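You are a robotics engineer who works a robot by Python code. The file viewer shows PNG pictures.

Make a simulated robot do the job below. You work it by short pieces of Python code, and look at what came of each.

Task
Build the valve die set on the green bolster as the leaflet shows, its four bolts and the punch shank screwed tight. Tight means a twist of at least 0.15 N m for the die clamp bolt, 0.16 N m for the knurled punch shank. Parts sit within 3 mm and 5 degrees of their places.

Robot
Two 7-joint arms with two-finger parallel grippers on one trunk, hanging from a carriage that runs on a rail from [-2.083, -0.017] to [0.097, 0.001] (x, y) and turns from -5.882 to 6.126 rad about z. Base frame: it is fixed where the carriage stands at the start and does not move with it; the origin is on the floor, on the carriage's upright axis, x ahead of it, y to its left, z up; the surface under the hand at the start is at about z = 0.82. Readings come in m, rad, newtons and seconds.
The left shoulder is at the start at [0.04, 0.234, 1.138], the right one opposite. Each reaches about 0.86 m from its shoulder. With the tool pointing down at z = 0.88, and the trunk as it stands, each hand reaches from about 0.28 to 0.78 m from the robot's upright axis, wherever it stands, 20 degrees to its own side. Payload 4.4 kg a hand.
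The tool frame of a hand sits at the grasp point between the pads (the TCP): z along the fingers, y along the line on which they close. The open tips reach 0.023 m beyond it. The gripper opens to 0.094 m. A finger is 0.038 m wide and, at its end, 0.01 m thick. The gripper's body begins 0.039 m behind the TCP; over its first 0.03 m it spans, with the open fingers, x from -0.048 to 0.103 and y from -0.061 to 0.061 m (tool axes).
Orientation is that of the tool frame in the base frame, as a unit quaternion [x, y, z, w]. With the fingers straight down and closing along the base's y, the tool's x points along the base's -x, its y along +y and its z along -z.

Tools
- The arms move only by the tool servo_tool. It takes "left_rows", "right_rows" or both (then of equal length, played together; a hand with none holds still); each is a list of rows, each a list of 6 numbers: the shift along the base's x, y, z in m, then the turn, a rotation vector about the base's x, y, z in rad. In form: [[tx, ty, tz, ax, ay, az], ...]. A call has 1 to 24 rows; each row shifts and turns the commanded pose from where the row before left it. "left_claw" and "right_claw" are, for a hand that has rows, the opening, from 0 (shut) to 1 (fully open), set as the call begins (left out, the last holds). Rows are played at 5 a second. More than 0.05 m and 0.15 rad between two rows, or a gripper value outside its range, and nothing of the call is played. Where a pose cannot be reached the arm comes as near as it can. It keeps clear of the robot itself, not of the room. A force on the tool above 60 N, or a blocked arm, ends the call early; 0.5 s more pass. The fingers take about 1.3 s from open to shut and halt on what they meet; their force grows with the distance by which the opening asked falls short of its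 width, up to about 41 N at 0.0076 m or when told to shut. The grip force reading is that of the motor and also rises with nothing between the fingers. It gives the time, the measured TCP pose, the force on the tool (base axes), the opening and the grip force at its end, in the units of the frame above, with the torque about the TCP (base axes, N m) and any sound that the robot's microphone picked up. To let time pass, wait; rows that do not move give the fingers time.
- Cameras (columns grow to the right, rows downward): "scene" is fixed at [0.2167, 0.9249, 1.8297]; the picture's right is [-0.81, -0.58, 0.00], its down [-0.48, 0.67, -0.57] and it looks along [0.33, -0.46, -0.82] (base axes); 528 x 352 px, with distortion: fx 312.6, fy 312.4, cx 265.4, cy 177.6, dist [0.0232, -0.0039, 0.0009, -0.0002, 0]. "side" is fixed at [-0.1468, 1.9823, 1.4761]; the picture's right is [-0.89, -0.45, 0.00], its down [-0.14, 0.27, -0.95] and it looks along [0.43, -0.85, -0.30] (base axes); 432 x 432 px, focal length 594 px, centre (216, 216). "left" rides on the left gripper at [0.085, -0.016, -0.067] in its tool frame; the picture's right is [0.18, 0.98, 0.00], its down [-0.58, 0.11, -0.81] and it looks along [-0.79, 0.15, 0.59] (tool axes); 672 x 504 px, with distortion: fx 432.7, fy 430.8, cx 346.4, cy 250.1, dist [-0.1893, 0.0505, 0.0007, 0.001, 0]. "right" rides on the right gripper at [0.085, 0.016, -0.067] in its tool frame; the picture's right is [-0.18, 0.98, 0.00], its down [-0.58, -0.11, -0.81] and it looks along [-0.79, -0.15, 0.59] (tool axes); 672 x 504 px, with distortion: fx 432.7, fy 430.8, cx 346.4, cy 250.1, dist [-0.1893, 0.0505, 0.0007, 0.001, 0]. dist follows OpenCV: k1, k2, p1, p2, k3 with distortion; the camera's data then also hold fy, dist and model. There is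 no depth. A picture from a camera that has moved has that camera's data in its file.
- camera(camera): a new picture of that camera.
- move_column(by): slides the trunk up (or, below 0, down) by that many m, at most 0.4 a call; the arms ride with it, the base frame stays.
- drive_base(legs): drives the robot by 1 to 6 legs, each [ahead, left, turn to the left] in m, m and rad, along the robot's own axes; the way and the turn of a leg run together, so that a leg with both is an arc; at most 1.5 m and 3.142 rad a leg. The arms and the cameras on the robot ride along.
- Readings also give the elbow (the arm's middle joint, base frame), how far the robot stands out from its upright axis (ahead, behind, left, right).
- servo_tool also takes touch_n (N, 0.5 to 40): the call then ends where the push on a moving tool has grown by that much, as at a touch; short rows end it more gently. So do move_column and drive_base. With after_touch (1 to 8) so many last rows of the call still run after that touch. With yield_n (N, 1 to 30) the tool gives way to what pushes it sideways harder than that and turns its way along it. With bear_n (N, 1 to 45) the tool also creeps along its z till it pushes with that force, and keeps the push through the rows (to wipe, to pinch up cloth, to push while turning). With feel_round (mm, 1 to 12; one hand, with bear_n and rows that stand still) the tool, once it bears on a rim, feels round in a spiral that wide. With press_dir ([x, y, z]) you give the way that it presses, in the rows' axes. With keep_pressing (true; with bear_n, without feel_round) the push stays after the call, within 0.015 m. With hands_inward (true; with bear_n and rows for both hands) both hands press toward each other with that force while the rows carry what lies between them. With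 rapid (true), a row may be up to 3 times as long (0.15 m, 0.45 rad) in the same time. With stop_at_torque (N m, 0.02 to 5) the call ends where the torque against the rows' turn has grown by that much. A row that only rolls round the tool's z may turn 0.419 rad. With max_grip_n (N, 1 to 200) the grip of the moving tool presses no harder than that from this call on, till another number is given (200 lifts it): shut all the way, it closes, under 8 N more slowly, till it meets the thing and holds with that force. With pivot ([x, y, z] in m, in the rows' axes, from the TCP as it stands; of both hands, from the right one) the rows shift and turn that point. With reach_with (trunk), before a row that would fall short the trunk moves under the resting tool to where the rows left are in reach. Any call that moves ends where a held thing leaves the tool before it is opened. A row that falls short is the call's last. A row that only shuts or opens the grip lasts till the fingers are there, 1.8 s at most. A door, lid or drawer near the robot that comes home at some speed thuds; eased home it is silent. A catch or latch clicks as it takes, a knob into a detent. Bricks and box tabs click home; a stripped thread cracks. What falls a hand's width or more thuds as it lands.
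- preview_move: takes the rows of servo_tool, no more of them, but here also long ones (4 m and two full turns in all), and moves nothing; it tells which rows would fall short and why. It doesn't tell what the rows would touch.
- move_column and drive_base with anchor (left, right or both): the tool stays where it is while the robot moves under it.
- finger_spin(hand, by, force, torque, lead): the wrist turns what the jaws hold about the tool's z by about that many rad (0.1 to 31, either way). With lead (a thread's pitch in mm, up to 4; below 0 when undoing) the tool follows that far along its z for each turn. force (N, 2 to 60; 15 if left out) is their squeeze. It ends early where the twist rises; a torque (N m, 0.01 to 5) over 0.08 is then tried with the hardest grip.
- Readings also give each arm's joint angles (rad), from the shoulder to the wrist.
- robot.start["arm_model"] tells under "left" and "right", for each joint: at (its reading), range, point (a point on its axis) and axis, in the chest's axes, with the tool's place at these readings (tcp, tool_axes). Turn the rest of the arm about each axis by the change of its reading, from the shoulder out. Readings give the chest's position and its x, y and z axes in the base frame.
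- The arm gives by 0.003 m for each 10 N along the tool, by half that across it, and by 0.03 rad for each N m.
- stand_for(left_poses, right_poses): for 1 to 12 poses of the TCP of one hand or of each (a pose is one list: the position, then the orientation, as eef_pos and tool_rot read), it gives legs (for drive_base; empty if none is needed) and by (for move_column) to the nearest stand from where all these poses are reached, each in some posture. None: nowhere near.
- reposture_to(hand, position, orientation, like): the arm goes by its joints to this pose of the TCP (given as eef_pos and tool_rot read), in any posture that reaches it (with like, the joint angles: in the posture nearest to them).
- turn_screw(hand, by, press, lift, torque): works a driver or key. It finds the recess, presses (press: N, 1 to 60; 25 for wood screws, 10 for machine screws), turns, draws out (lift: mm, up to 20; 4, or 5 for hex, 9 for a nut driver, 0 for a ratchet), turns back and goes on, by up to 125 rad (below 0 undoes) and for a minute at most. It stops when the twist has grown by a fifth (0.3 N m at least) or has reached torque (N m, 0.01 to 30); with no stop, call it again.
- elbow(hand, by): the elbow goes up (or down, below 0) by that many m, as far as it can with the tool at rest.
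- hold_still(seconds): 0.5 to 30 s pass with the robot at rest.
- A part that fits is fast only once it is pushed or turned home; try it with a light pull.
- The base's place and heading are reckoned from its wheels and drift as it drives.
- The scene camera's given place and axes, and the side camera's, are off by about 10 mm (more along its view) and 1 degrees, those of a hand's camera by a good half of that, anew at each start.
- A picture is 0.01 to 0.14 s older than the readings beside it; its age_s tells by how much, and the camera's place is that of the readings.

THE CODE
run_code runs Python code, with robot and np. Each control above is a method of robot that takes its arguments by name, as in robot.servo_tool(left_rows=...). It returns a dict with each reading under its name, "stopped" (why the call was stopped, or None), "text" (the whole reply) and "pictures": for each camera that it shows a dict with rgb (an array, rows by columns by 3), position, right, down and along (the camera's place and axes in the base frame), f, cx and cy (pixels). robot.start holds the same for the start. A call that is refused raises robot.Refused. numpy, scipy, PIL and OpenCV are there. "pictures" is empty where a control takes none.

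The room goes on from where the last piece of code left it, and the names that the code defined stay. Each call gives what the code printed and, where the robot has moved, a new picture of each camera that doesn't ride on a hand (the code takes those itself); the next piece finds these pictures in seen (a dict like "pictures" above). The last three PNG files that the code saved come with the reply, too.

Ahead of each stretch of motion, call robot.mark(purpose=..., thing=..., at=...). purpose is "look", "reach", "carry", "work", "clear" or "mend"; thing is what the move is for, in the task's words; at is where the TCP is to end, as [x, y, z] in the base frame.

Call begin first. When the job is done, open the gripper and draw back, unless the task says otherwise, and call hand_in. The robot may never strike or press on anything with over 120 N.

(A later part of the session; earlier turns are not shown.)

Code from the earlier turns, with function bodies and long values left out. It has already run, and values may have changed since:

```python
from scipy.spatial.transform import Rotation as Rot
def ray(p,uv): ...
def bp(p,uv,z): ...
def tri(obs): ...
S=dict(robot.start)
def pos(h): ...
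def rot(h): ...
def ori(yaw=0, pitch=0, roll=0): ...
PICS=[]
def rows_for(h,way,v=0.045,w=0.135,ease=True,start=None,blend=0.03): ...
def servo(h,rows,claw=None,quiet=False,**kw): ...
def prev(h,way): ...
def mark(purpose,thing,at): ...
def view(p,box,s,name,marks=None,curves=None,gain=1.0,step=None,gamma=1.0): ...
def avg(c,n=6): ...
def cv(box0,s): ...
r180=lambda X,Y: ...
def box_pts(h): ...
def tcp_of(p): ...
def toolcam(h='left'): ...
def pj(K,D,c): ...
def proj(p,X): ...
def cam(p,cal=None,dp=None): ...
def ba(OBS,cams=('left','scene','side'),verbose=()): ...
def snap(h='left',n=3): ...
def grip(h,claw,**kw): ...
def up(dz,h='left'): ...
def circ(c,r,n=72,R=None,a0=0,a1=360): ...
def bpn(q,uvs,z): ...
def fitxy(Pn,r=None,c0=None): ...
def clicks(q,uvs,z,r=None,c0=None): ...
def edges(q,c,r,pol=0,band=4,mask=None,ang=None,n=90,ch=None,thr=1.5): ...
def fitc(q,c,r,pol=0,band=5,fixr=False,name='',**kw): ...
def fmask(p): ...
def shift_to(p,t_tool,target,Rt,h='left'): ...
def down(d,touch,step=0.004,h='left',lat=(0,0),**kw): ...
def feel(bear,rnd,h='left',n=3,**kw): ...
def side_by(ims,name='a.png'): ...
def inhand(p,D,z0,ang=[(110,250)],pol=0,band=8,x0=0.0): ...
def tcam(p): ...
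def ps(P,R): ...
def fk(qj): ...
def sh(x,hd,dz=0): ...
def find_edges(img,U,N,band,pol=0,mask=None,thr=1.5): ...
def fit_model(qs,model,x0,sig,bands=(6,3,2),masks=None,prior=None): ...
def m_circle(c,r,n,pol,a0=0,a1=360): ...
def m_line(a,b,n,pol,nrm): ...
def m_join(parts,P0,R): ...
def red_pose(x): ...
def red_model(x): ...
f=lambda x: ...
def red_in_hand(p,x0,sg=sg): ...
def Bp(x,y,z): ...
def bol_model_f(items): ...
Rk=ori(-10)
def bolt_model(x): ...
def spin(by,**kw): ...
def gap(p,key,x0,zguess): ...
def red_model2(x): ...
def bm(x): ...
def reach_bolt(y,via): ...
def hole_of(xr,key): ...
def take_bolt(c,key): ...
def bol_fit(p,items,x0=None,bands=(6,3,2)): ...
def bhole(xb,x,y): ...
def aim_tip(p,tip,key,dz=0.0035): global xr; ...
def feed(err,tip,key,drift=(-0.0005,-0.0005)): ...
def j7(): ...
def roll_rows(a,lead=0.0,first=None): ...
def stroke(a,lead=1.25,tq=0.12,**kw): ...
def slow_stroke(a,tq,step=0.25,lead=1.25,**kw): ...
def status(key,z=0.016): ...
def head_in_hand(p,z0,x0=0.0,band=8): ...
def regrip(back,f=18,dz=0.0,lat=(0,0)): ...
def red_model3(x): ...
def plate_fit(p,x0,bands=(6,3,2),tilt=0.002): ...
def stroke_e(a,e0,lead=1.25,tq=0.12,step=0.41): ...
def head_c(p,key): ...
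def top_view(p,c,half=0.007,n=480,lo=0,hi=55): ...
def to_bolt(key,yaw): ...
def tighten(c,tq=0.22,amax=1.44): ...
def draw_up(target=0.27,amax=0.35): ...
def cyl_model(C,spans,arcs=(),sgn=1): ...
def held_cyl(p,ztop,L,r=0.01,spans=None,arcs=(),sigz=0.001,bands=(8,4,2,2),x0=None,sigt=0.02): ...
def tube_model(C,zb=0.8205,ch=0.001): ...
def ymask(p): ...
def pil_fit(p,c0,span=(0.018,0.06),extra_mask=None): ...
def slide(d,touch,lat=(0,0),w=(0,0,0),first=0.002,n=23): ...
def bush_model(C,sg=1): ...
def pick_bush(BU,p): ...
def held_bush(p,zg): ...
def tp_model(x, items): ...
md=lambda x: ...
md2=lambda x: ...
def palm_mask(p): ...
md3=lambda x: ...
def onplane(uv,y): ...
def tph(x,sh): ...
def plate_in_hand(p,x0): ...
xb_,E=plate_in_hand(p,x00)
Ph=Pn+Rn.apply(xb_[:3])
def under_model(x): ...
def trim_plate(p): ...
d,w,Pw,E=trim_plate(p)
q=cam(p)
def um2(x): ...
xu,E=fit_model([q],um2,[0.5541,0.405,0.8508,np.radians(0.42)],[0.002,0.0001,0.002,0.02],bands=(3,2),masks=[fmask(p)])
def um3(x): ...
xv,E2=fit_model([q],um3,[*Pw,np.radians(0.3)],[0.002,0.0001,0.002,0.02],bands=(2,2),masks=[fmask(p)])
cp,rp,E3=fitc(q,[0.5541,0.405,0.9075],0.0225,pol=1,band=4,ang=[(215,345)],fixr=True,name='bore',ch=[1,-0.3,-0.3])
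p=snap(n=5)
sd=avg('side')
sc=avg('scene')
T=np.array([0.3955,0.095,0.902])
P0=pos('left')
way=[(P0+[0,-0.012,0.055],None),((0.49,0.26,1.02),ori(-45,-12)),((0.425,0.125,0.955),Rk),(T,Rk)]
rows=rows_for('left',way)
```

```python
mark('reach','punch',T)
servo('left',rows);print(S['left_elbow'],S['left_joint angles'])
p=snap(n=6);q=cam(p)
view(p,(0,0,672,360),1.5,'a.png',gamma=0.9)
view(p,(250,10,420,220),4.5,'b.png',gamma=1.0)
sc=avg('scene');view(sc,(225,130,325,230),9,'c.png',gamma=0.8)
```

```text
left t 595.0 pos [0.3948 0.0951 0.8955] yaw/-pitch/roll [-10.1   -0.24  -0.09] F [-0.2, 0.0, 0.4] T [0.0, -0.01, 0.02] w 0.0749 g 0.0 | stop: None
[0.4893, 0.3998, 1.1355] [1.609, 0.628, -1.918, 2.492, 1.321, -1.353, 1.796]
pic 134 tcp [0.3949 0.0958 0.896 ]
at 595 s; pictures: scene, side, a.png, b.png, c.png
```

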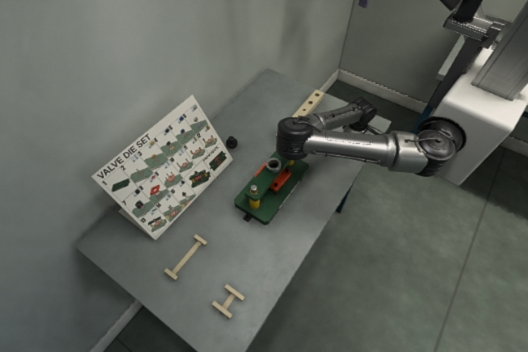

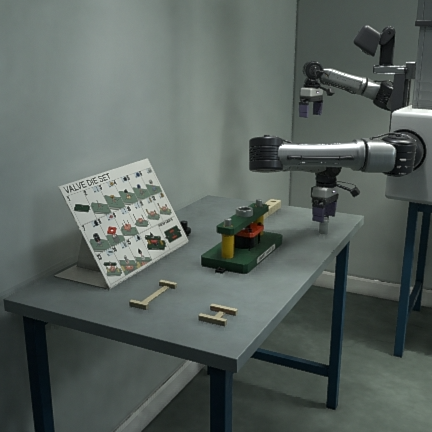

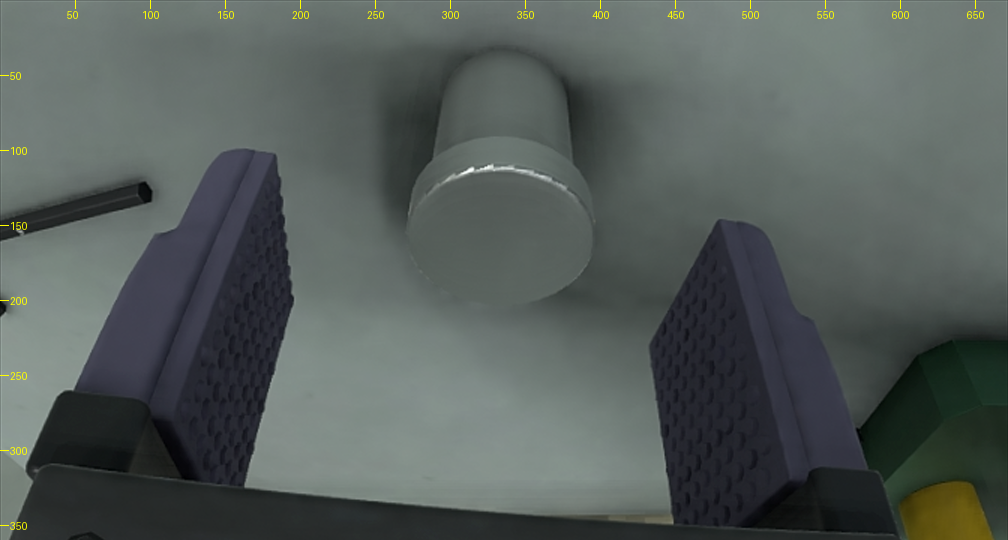

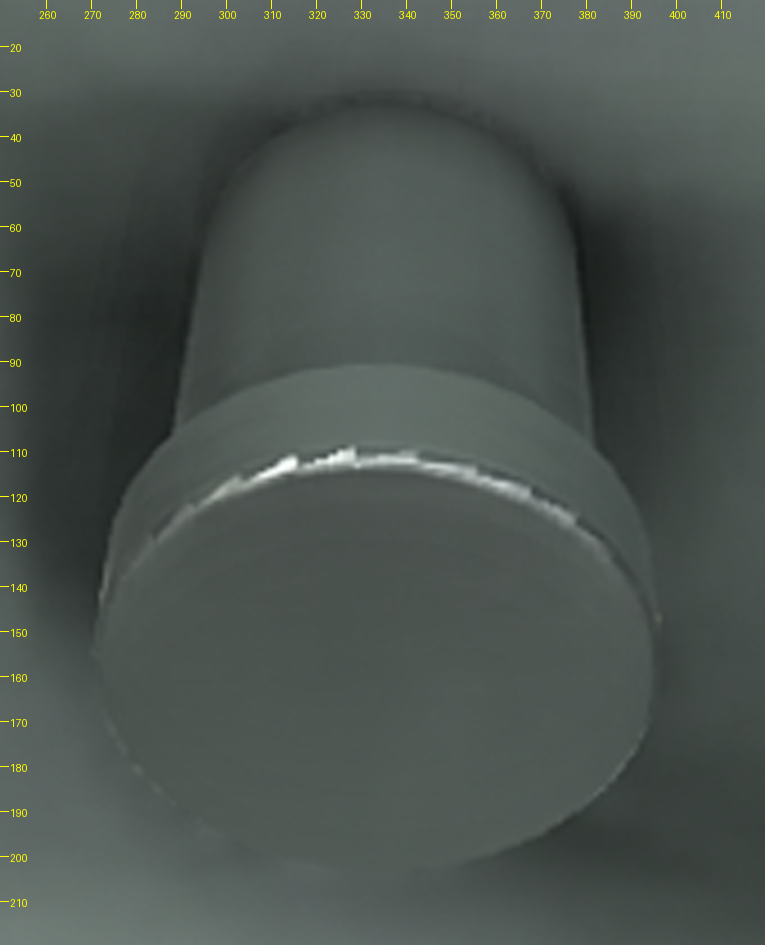

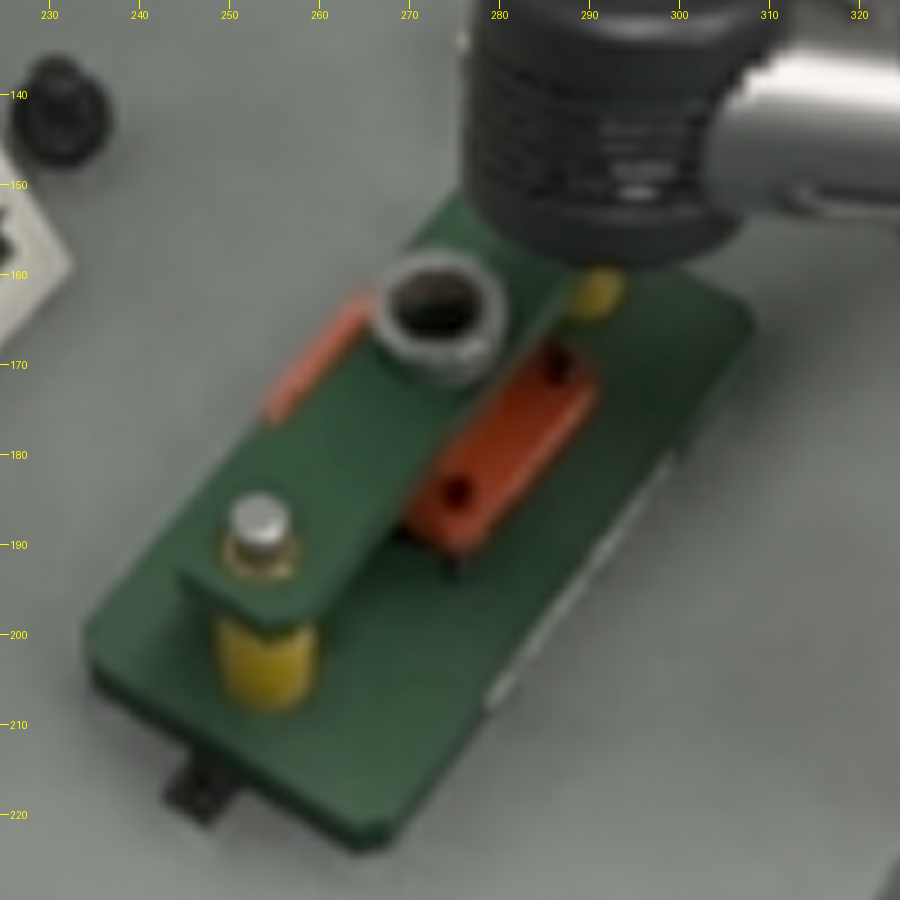

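```python
def punch_model(C,sg=1,bottom=True):
    def model(x):
        # x,y,zbottom,H,rhead,rbody,hhead,tx,ty
        R=Rot.from_rotvec([x[7],x[8],0]);Cl=R.inv().apply(C-x[:3]);az=np.arctan2(Cl[1],Cl[0]);A=np.degrees(az);D=np.hypot(Cl[0],Cl[1]);parts=[]
        for s in(1,-1):
            da=np.arccos(x[5]/D);n=np.array([np.cos(az+s*da),np.sin(az+s*da),0])
            parts.append(m_line(x[5]*n+[0,0,sg*0.002],x[5]*n+[0,0,sg*0.023],20,0,n))
        if bottom: parts.append(m_circle([0,0,sg*0.001],x[5],24,0,A-70,A+70))
        parts.append(m_circle([0,0,sg*(x[3]-0.0003)],x[4]-0.0003,40,0,A+90,A+270))
        parts.append(m_circle([0,0,sg*(x[3]-x[6])],x[4],30,0,A-75,A+75))
        return m_join(parts,x[:3],R)
    return model
md=punch_model(q['position'])
x,E=fit_model([q],md,[0.3955,0.0955,0.8205,0.048,0.018,0.015,0.008,0,0],[0.003,0.003,0.0003,0.003,0.001,0.001,0.002,1e-4,1e-4],bands=(7,4,3,2));print(x);PU=x
view(p,(250,10,420,220),4.5,'b.png',curves=[proj(q,md(x)[0])])
q2=cam(PICS[124]);view(PICS[124],(0,0,200,200),4,'a.png',curves=[proj(q2,punch_model(q2['position'])(x)[0])])
```

```text
edges 118 median px 0.2 out 7
[ 0.3948  0.0978  0.8205  0.0487  0.0183  0.0152  0.0091 -0.     -0.    ]
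at 595 s; pictures: b.png, a.png
```

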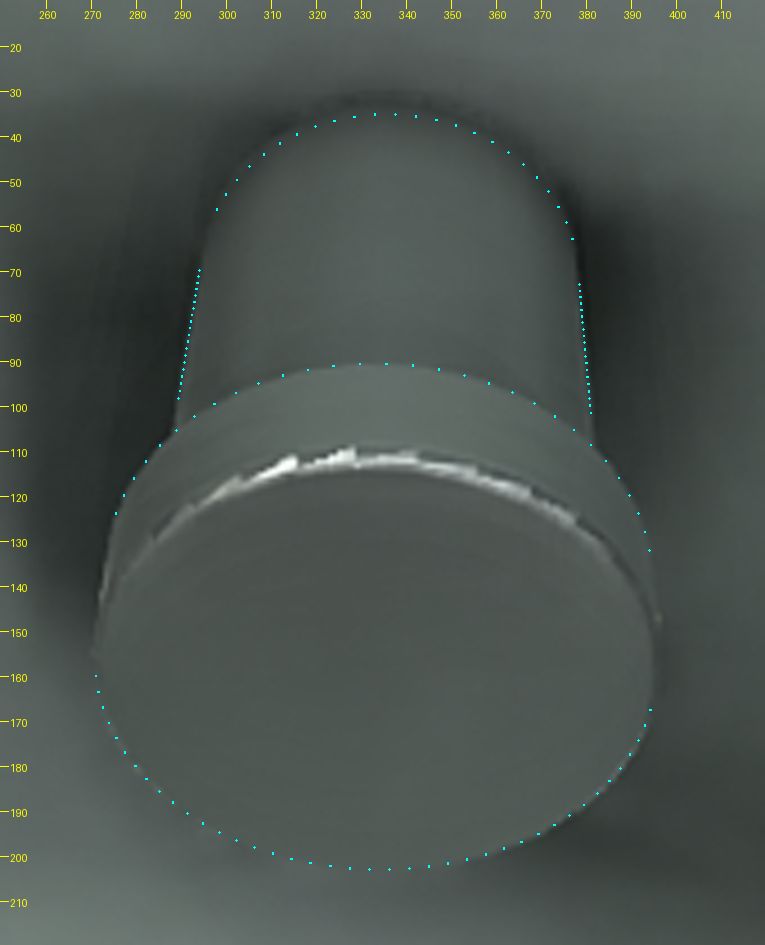

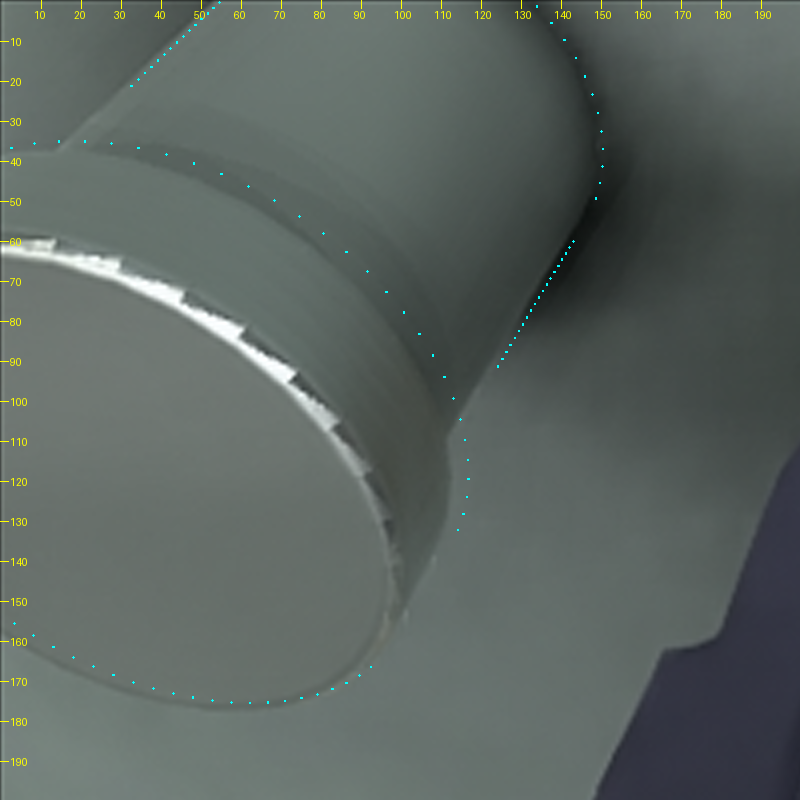

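```python
G=np.array([0.3943,0.0978,0.8855]);mark('reach','punch',G)
d=G-p['P'];w=(Rk*rot('left').inv()).as_rotvec()
servo('left',[[*(d*0.6),*w],[*(d*0.4),0,0,0],[0]*6],claw=0.5)
p=snap(n=6);q=cam(p);md=punch_model(q['position'])
x,E=fit_model([q],md,[0.394,0.0978,0.8205,0.0495,0.018,0.015,0.009,0,0],[0.003,0.003,0.0003,0.003,1e-5,1e-5,0.002,1e-4,1e-4],bands=(5,3,2));print(x);PU=x
print('in tool',p['R'].inv().apply(x[:3]+[0,0,x[3]]-p['P']))
view(p,(200,10,470,260),3.5,'b.png',curves=[proj(q,md(x)[0])])
```

```text
left t 595.9 pos [0.3949 0.0984 0.8859] yaw/-pitch/roll [-9.64 -0.23  0.02] F [-0.5, -1.7, 0.5] T [0.01, 0.01, -0.02] w 0.047 g 0.1 | stop: None
pic 135 tcp [0.3949 0.0986 0.8863]
edges 126 median px 0.17 out 3
[ 0.3938  0.0985  0.8225  0.0489  0.018   0.015   0.0091  0.     -0.    ]
in tool [ 0.0012 -0.0004  0.0148]
at 596 s; pictures: scene, side, b.png
```

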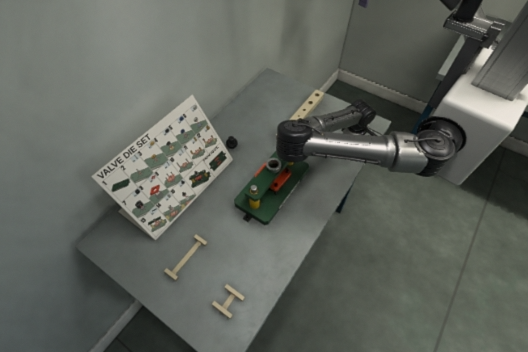

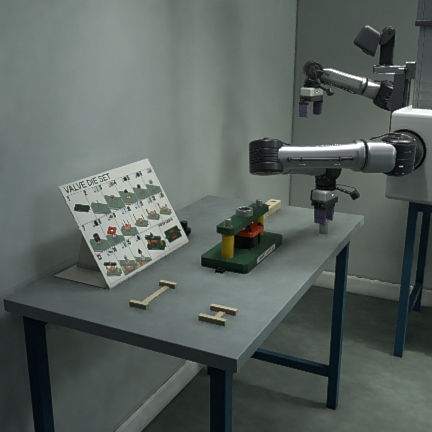

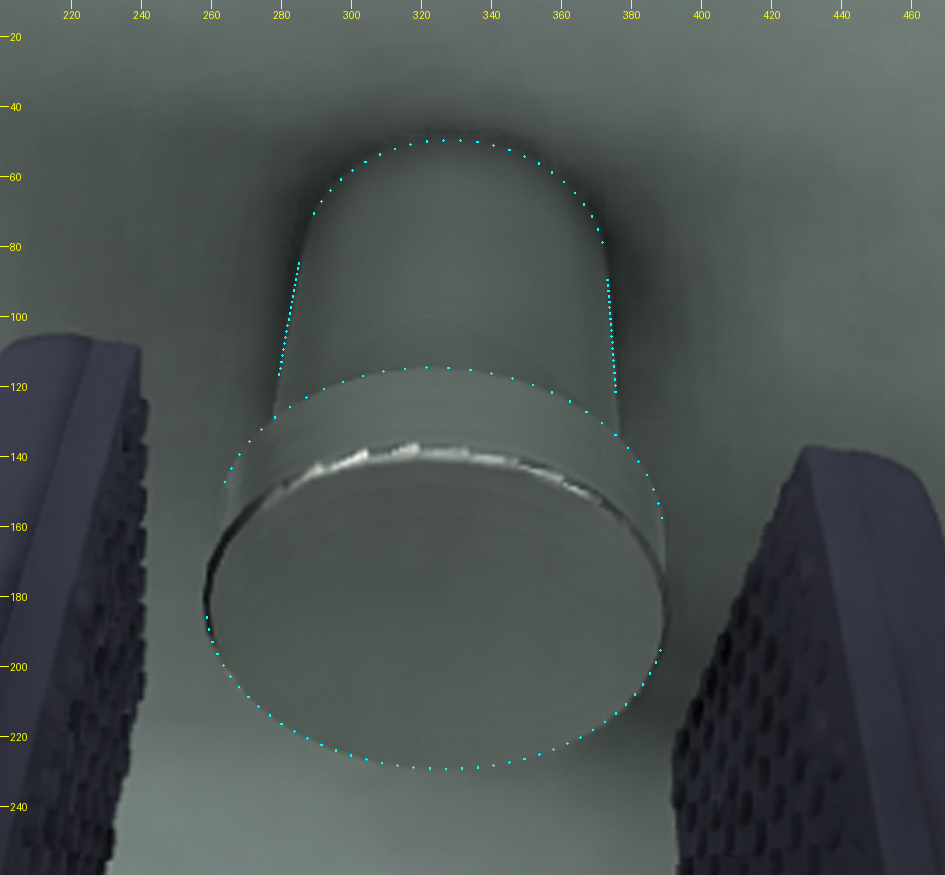

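```python
grip('left',0);assert 0.032<S['left_grip_width']<0.038
zg=0.8861
T=np.array([0.5541+0.001,0.405,1.043]);mark('carry','punch',[0.555,0.405,0.991])
P0=pos('left')
way=[(P0+[0.001,0.001,0.02],None),((0.425,0.135,0.965),Rk),((0.48,0.25,1.052),Rk),(T+[-0.012,-0.025,0.01],Rk),(T,Rk)]
rows=rows_for('left',way,v=0.04);t=robot.preview_move(left_rows=rows)['text'];print(t);assert t.startswith('every')
servo('left',rows);print(S['left_elbow'])
p=snap(n=6);tc=tcam(p);q=cam(p)
md=punch_model(tc['position'],sg=-1)
x,E=fit_model([tc],md,[0.001,0,0.0637,0.0489,0.018,0.015,0.0091,0,0],[0.003,0.003,0.002,1e-5,1e-5,1e-5,1e-5,0.02,0.02],bands=(5,3,2),masks=[fmask(p)]);print(x);PH=x
view(p,(150,0,520,300),2.7,'a.png',curves=[E[0],proj(q,circ([0.5541,0.405,0.9675],0.0254,60)),proj(q,circ([0.5541,0.405,0.9675],0.019,60))])
```

```text
left t 597.1 pos [0.3948 0.0986 0.8862] yaw/-pitch/roll [-9.64 -0.23  0.02] F [0.0, -0.3, -0.2] T [0.03, -0.02, -0.02] w 0.0349 g 40.3 | stop: None
every row is in reach
left t 599.9 pos [0.5545 0.4042 1.0435] yaw/-pitch/roll [-10.21   0.23  -0.02] F [0.1, 0.5, -2.6] T [0.03, -0.01, 0.0] w 0.0349 g 41.1 | stop: None
[0.2834, 0.5783, 1.1656]
pic 136 tcp [0.5542 0.4048 1.0436]
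edges 116 median px 0.17 out 3
[ 0.002  -0.0001  0.0637  0.0489  0.018   0.0149  0.0091  0.0014  0.0175]
at 600 s; pictures: scene, side, a.png
```

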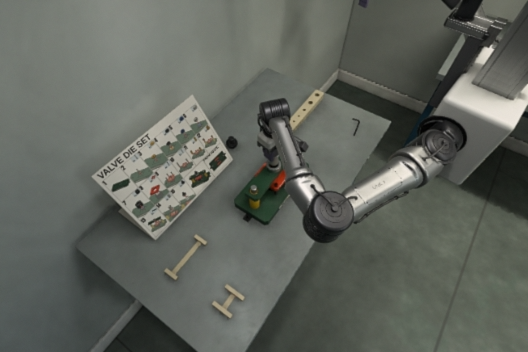

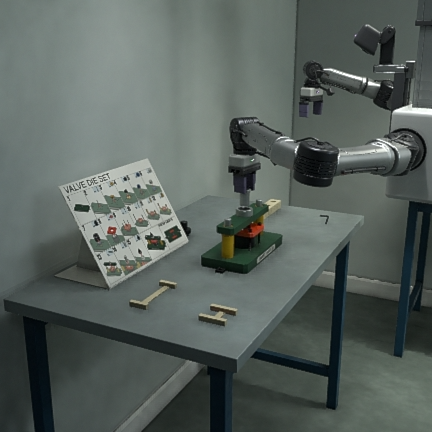

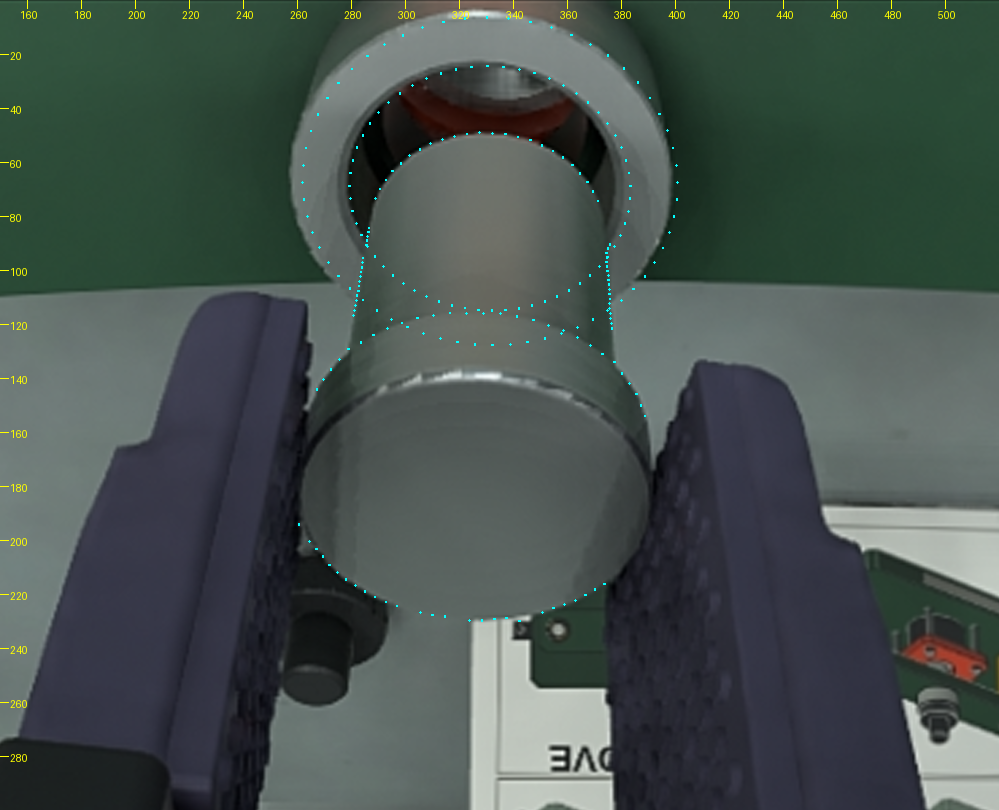

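```python
def boss_fit(p,z=0.9675,c0=(0.5538,0.404),ang=((50,110),(230,290))):
    q=cam(p)
    c1,r1,E1=fitc(q,[*c0,z-0.0005],0.026,pol=-1,band=5,ang=ang,name='boss outer',ch=[1,-0.3,1],mask=fmask(p))
    c2,r2,E2=fitc(q,[c1[0],c1[1],z],0.0193,pol=1,band=3,ang=[(125,215)],name='bore near',fixr=True,mask=fmask(p))
    return c1,c2,[E1,E2]
c1,c2,cu=boss_fit(p)
xf,E=fit_model([q],lambda x:m_join([m_line([0.028,-0.09,0],[0.028,-0.035,0],20,0,[1,0,0]),m_line([0.028,0.035,0],[0.028,0.09,0],20,0,[1,0,0])],x[:3],Rot.from_euler('z',x[3])),[0.554,0.404,0.9468,0.007],[0.002,1e-4,1e-4,0.01],masks=[fmask(p)]);print('plate',xf)
foot=p['P']+p['R'].apply([0.0016,-0.0001,0.0637]);print('foot',foot)
view(p,(230,0,430,140),5,'a.png',curves=cu+[E[0]])
```

```text
boss outer [0.554  0.4037 0.967 ] D 51.69 mm err 0.07 n 28
bore near [0.5537 0.4037 0.9675] D 38.60 mm err 0.01 n 21
edges 38 median px 0.0 out 0
plate [0.5541 0.404  0.9468 0.0063]
foot [0.5524 0.405  0.9799]
at 600 s; pictures: a.png
```

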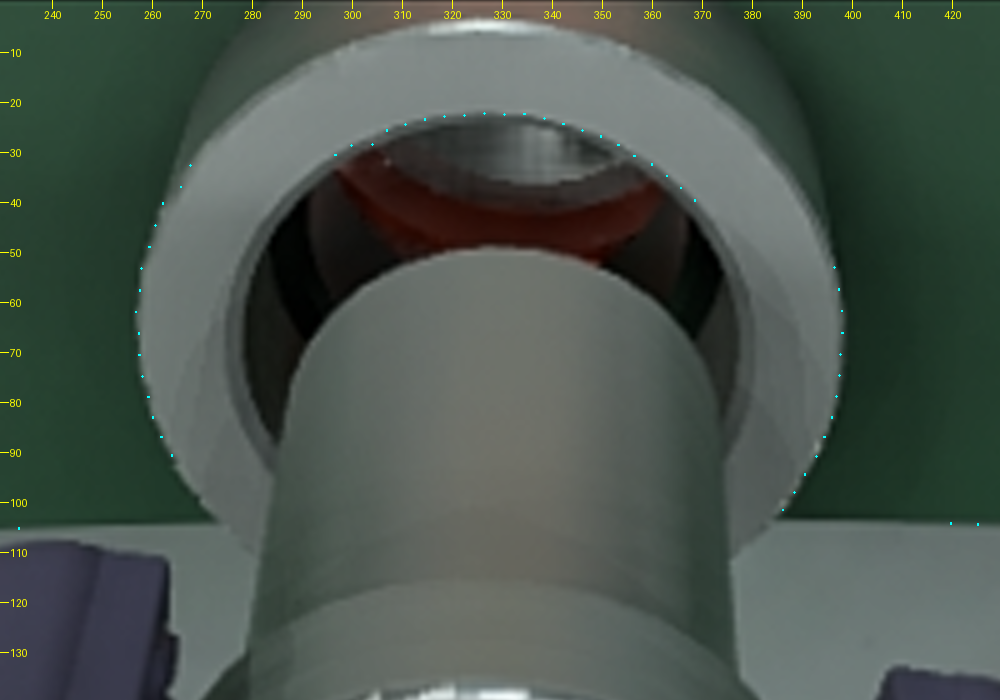

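```python
r=slide(0.0545,7,lat=(0.0015,-0.0013),w=(0,-0.003,0),first=0.003,n=13)
p=snap(n=6);print('foot z',p['P'][2]-0.0637)
view(p,(150,40,520,300),2.7,'a.png')
sd=avg('side');view(sd,(205,170,285,260),9,'c.png',gamma=0.8)
```

```text
> stopped in row 14 (left hand): the force on the tool changed by as much as was asked; the commanded pose now lies on the row's line, as far along as the tool got
left t 603.5 pos [0.5568 0.4028 0.9895] yaw/-pitch/roll [-10.1    0.35   0.08] F [-4.0, 0.5, -1.4] T [0.04, 0.11, 0.04] w 0.0349 g 41.1 | stop: stopped in row 14 (left hand): the force on the tool changed by as much as was asked; the commanded pose now lies on the row's line, as far along as the tool got
pic 137 tcp [0.557  0.4033 0.9904]
foot z 0.9266814831025167
at 604 s; pictures: scene, side, a.png, c.png
```

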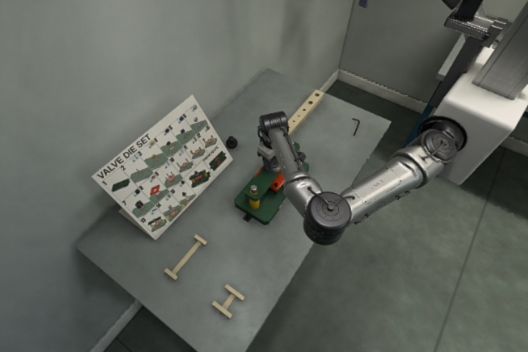

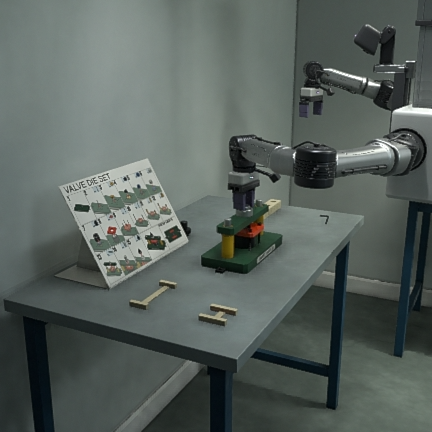

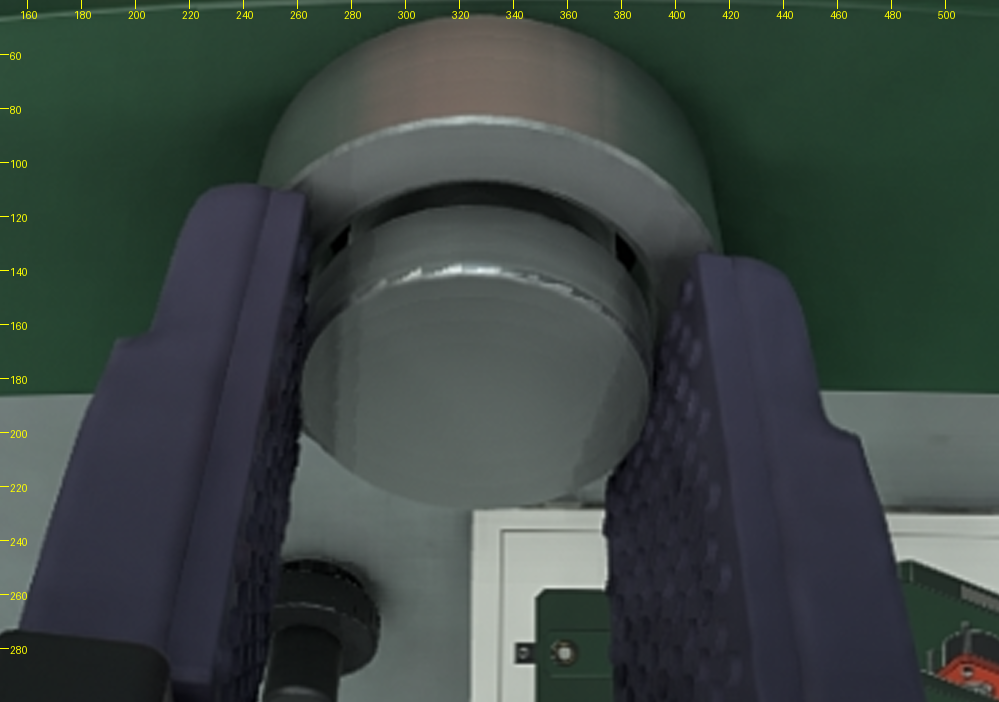

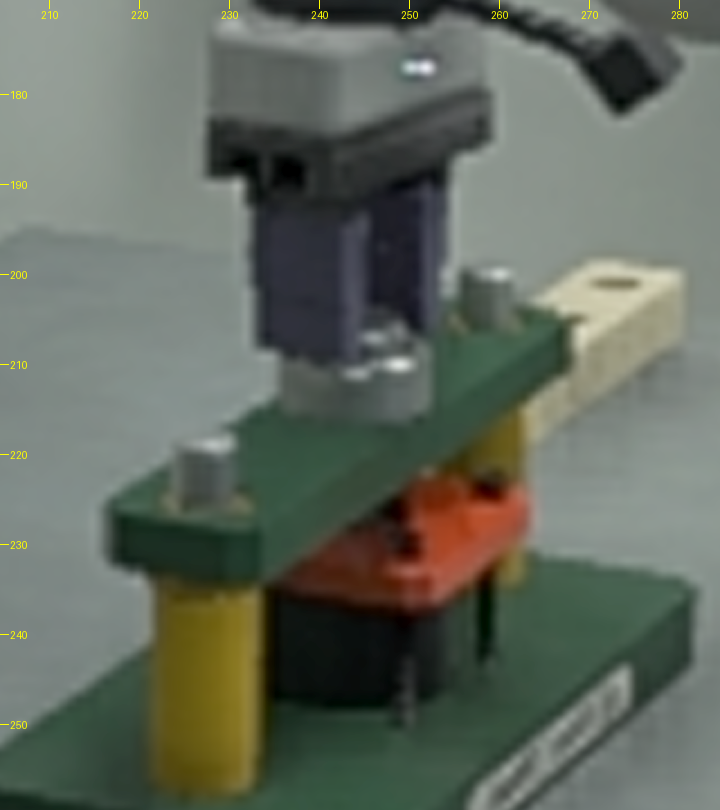

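```python
mark('clear','punch',pos('left'))
r=servo('left',[[-0.0008,0,0.0005,0,0,0],[0]*6,[0]*6,[0]*6],claw=0.5)
p=snap(n=6)
view(p,(150,40,520,300),2.7,'a.png')
sd=avg('side');view(sd,(205,170,285,260),9,'c.png',gamma=0.8)
```

```text
left t 605.3 pos [0.5572 0.4026 0.9898] yaw/-pitch/roll [-10.1    0.35   0.08] F [-0.3, -0.4, -0.7] T [-0.01, -0.01, -0.01] w 0.0474 g 0.0 | stop: None
pic 138 tcp [0.5574 0.4031 0.9906]
at 605 s; pictures: scene, side, a.png, c.png
```

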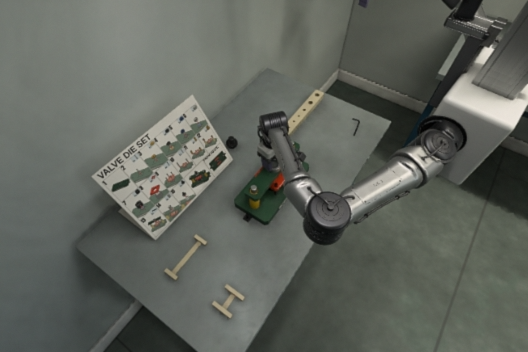

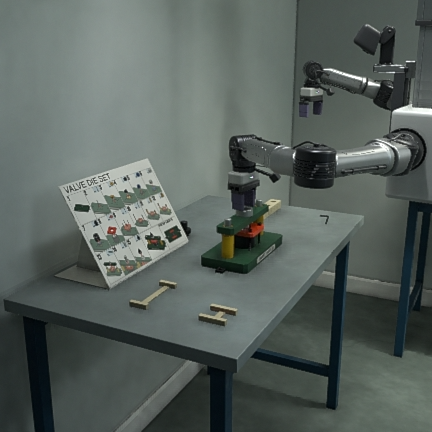

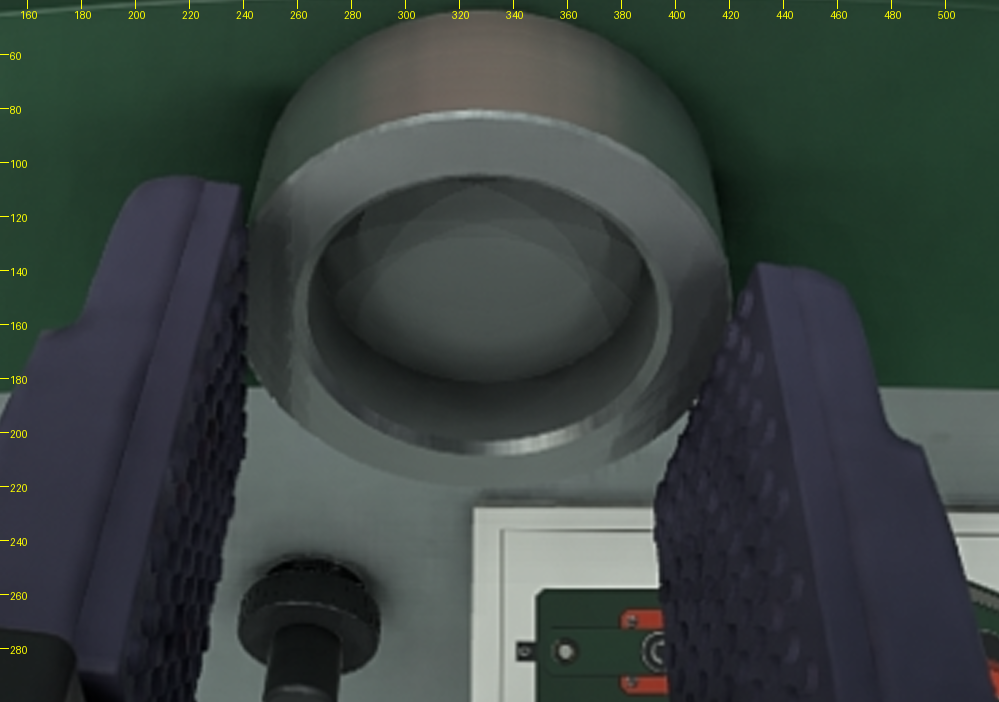

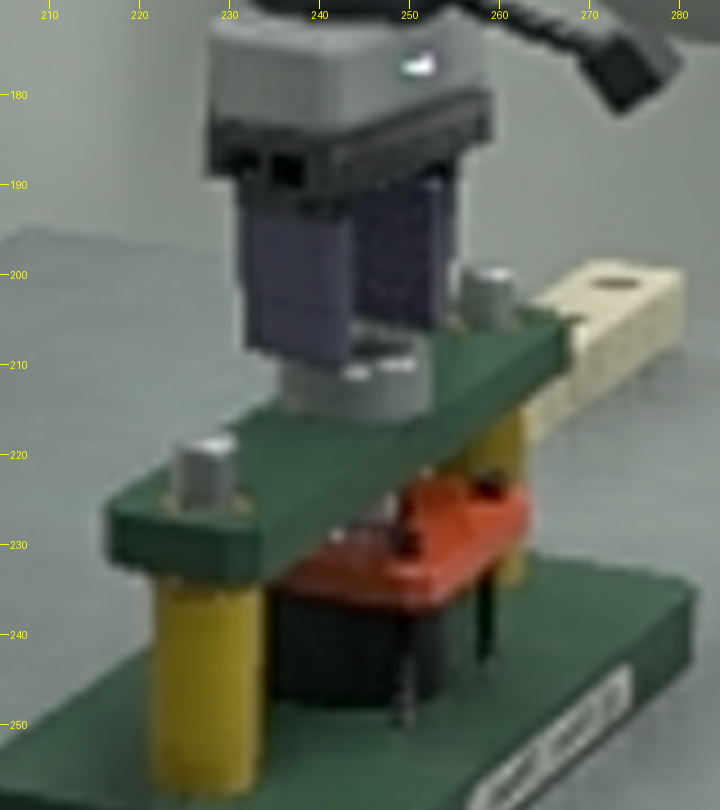

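```python
q=cam(p)
def bm(x):
    return m_join([m_circle([0,0,-0.0005],0.026,20,0,110,135),m_circle([0,0,-0.0005],0.026,20,0,205,235),m_circle([0,0,0],0.0193,30,0,120,220),m_circle([0,0,-0.0011],x[3],30,0,-80,60)],x[:3],Rot.identity())
xB,E=fit_model([q],bm,[0.5541,0.4037,0.9675,0.0182],[0.002,0.002,0.001,0.0005],bands=(5,3,2),masks=[fmask(p)]);print('boss',xB)
for z in(0.954,0.956,0.958,0.960): print(z,proj(q,[xB[0]+0.0178*np.cos(-0.17),xB[1]+0.0178*np.sin(-0.17),z]))
print(tri([(cam(PICS[138]),(262,296)),(cam(PICS[131]),(620,306)),(cam(PICS[136]),(267,252.5))]))
view(PICS[131],(560,250,660,335),8,'a.png',gamma=0.55)
view(PICS[117],(590,25,672,175),6,'b.png',gamma=0.55)
view(PICS[138],(225,235,305,320),9,'c.png',gamma=0.55)
```

```text
edges 91 median px 0.19 out 2
boss [0.5548 0.4039 0.9659 0.0185]
0.954 [[321.3228 176.7419]]
0.956 [[321.1136 180.9896]]
0.958 [[320.9016 185.3172]]
0.96 [[320.6869 189.7264]]
(array([0.7999, 0.3373, 0.8695]), [array([-0.3,  1.4]), array([1.2, 0.7]), array([ 0.4, -2.3])])
at 605 s; pictures: a.png, b.png, c.png
```

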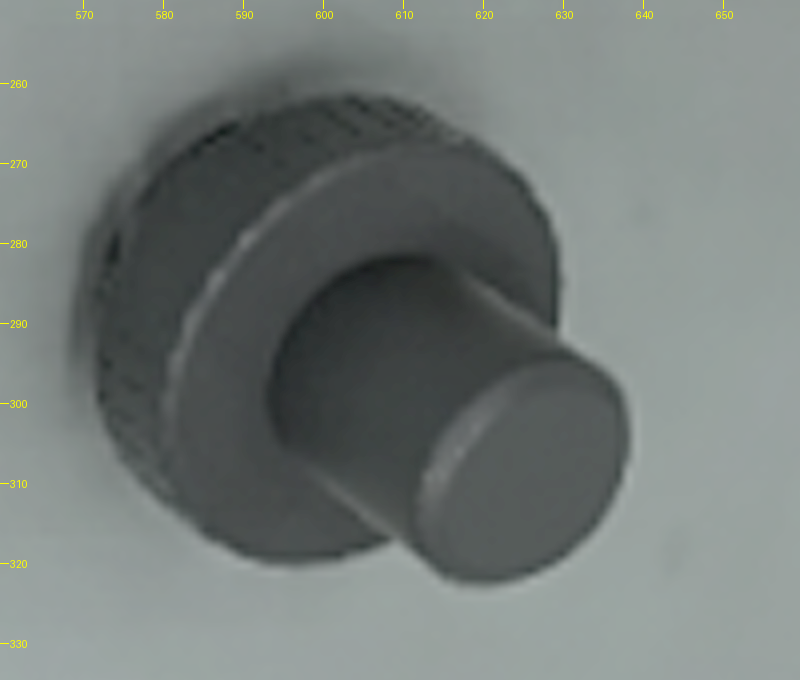

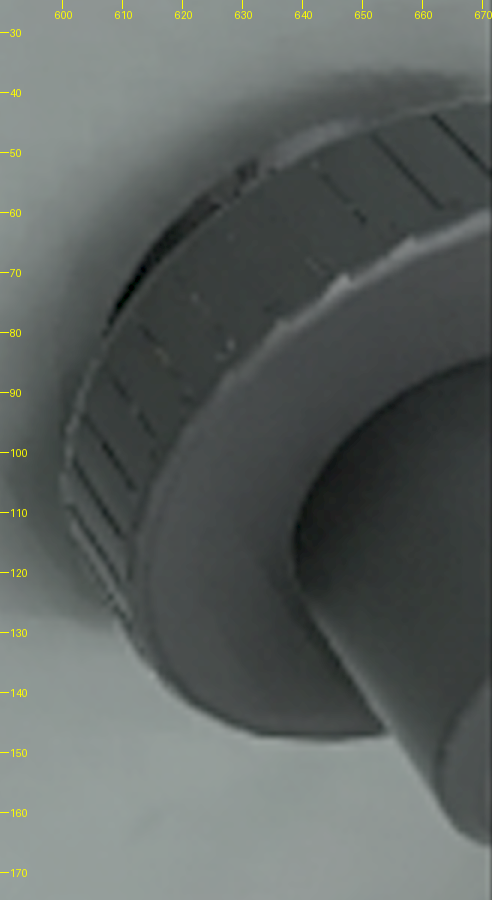

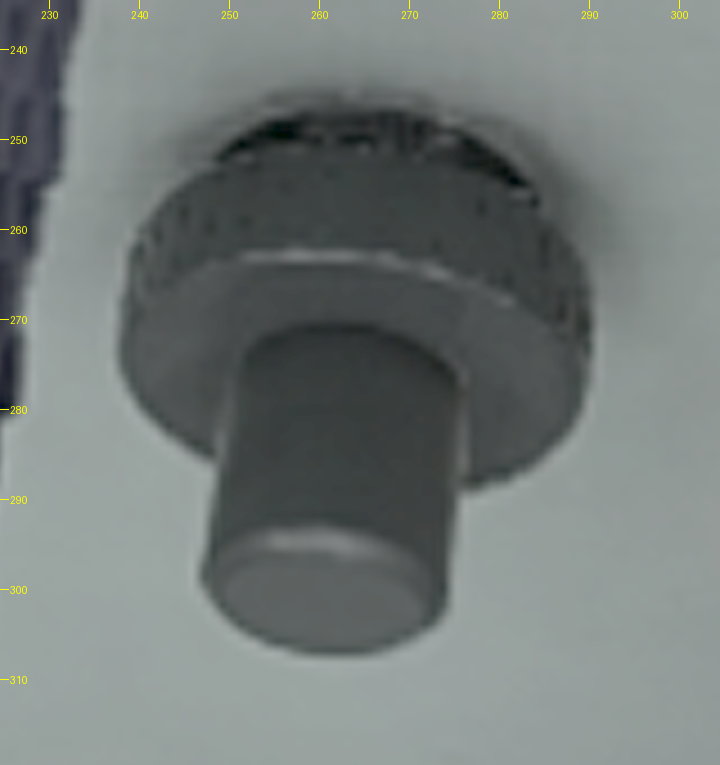

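```python
view(PICS[131],(545,180,672,270),7,'a.png',gamma=0.9)
view(PICS[138],(305,210,375,340),7,'b.png',gamma=0.9)
view(PICS[117],(590,170,672,290),7,'c.png',gamma=0.9)
```

```text
at 605 s; pictures: a.png, b.png, c.png
```

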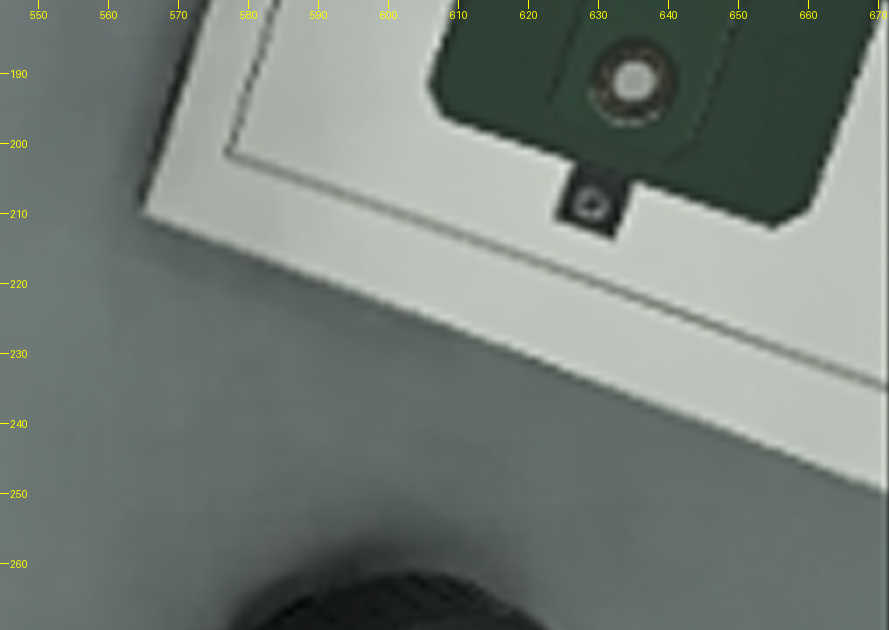

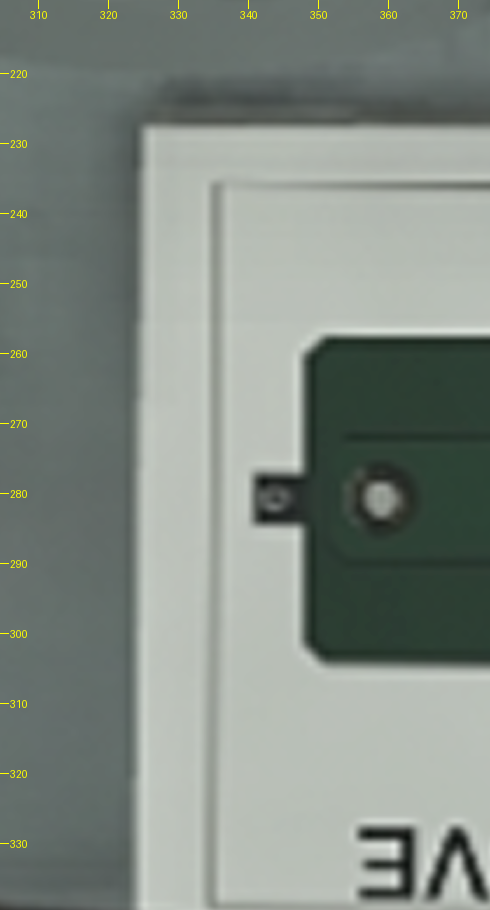

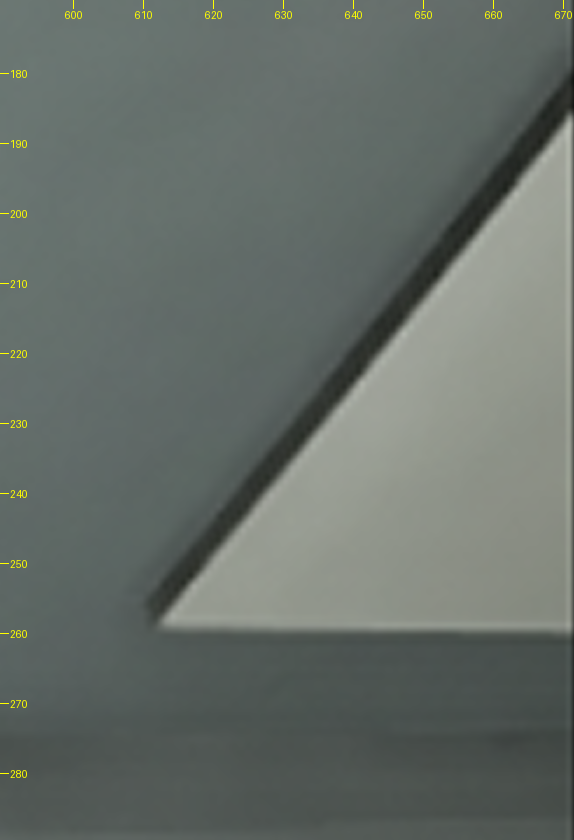

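```python
a,b=cam(PICS[131]),cam(PICS[138])
c0=tri([(a,(564.7,210)),(b,(324.8,227.4))]);print('corner',c0)
print('spigot top',tri([(a,(624.8,309)),(b,(260.3,300.8))]))
nl=np.array([-(1.0867-0.8276),0,0.9061-0.7567]);nl/=np.linalg.norm(nl)
def onleaf(q,uv):
    d=ray(q,uv);return q['position']+d*((c0[0]-q['position'])@nl)/(d@nl)
print(onleaf(a,(671,249.3)),onleaf(b,(323.8,330)),onleaf(b,(324.2,280)))
print('base rear corner',bp(cam(PICS[117]),(612,259),0.8235))
for yaw in(80,90):
    prev('left',[((0.56,0.40,1.02),ori(0)),((0.74,0.32,1.0),ori(yaw)),((0.806,0.334,0.855),ori(yaw))])
```

```text
corner (array([0.7528, 0.3932, 0.8285]), [array([0. , 0.2]), array([ 0.2, -0.1])])
spigot top (array([0.8026, 0.3362, 0.8713]), [array([0. , 0.5]), array([ 0.4, -0.2])])
[0.7927 0.3935 0.8976] [0.7955 0.3928 0.9025] [0.7749 0.3929 0.8668]
base rear corner [0.9493 0.393  0.8235]
every row is in reach
every row is in reach
at 605 s; pictures: scene, side
```

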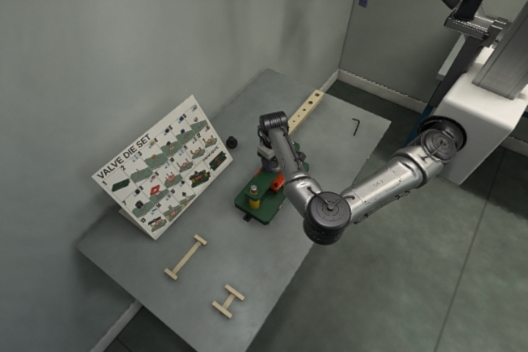

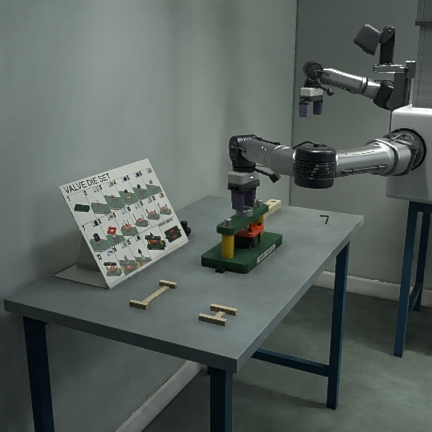

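```python
R90=ori(90);T=np.array([0.805,0.332,0.908]);P0=pos('left')
mark('reach','knurled punch shank',T)
way=[(P0+[0.003,0,0.022],None),((0.66,0.35,1.02),ori(42)),((0.765,0.325,0.985),R90),(T+[-0.003,-0.002,0.025],R90),(T,R90)]
rows=rows_for('left',way,w=0.14);print(len(rows),robot.preview_move(left_rows=rows)['text'])
servo('left',rows,claw=0.66);print(S['left_elbow'],S['left_joint angles'])
p=snap(n=8)
view(p,(0,0,672,360),1.5,'a.png',gamma=0.7)
view(p,(240,20,430,220),4.5,'b.png',gamma=0.5)
sd=avg('side');view(sd,(150,120,310,270),6,'c.png',gamma=0.8)
```

```text
16 every row is in reach
left t 609.1 pos [0.8043 0.3307 0.9095] yaw/-pitch/roll [90.16 -0.32 -0.  ] F [0.8, 1.1, 0.6] T [-0.01, -0.02, 0.0] w 0.0624 g 0.1 | stop: None
[0.4897, 0.3999, 1.1273] [1.564, 0.632, -1.799, 0.873, 1.714, -1.393, 1.885]
pic 139 tcp [0.804  0.3308 0.9103]
at 609 s; pictures: scene, side, a.png, b.png, c.png
```

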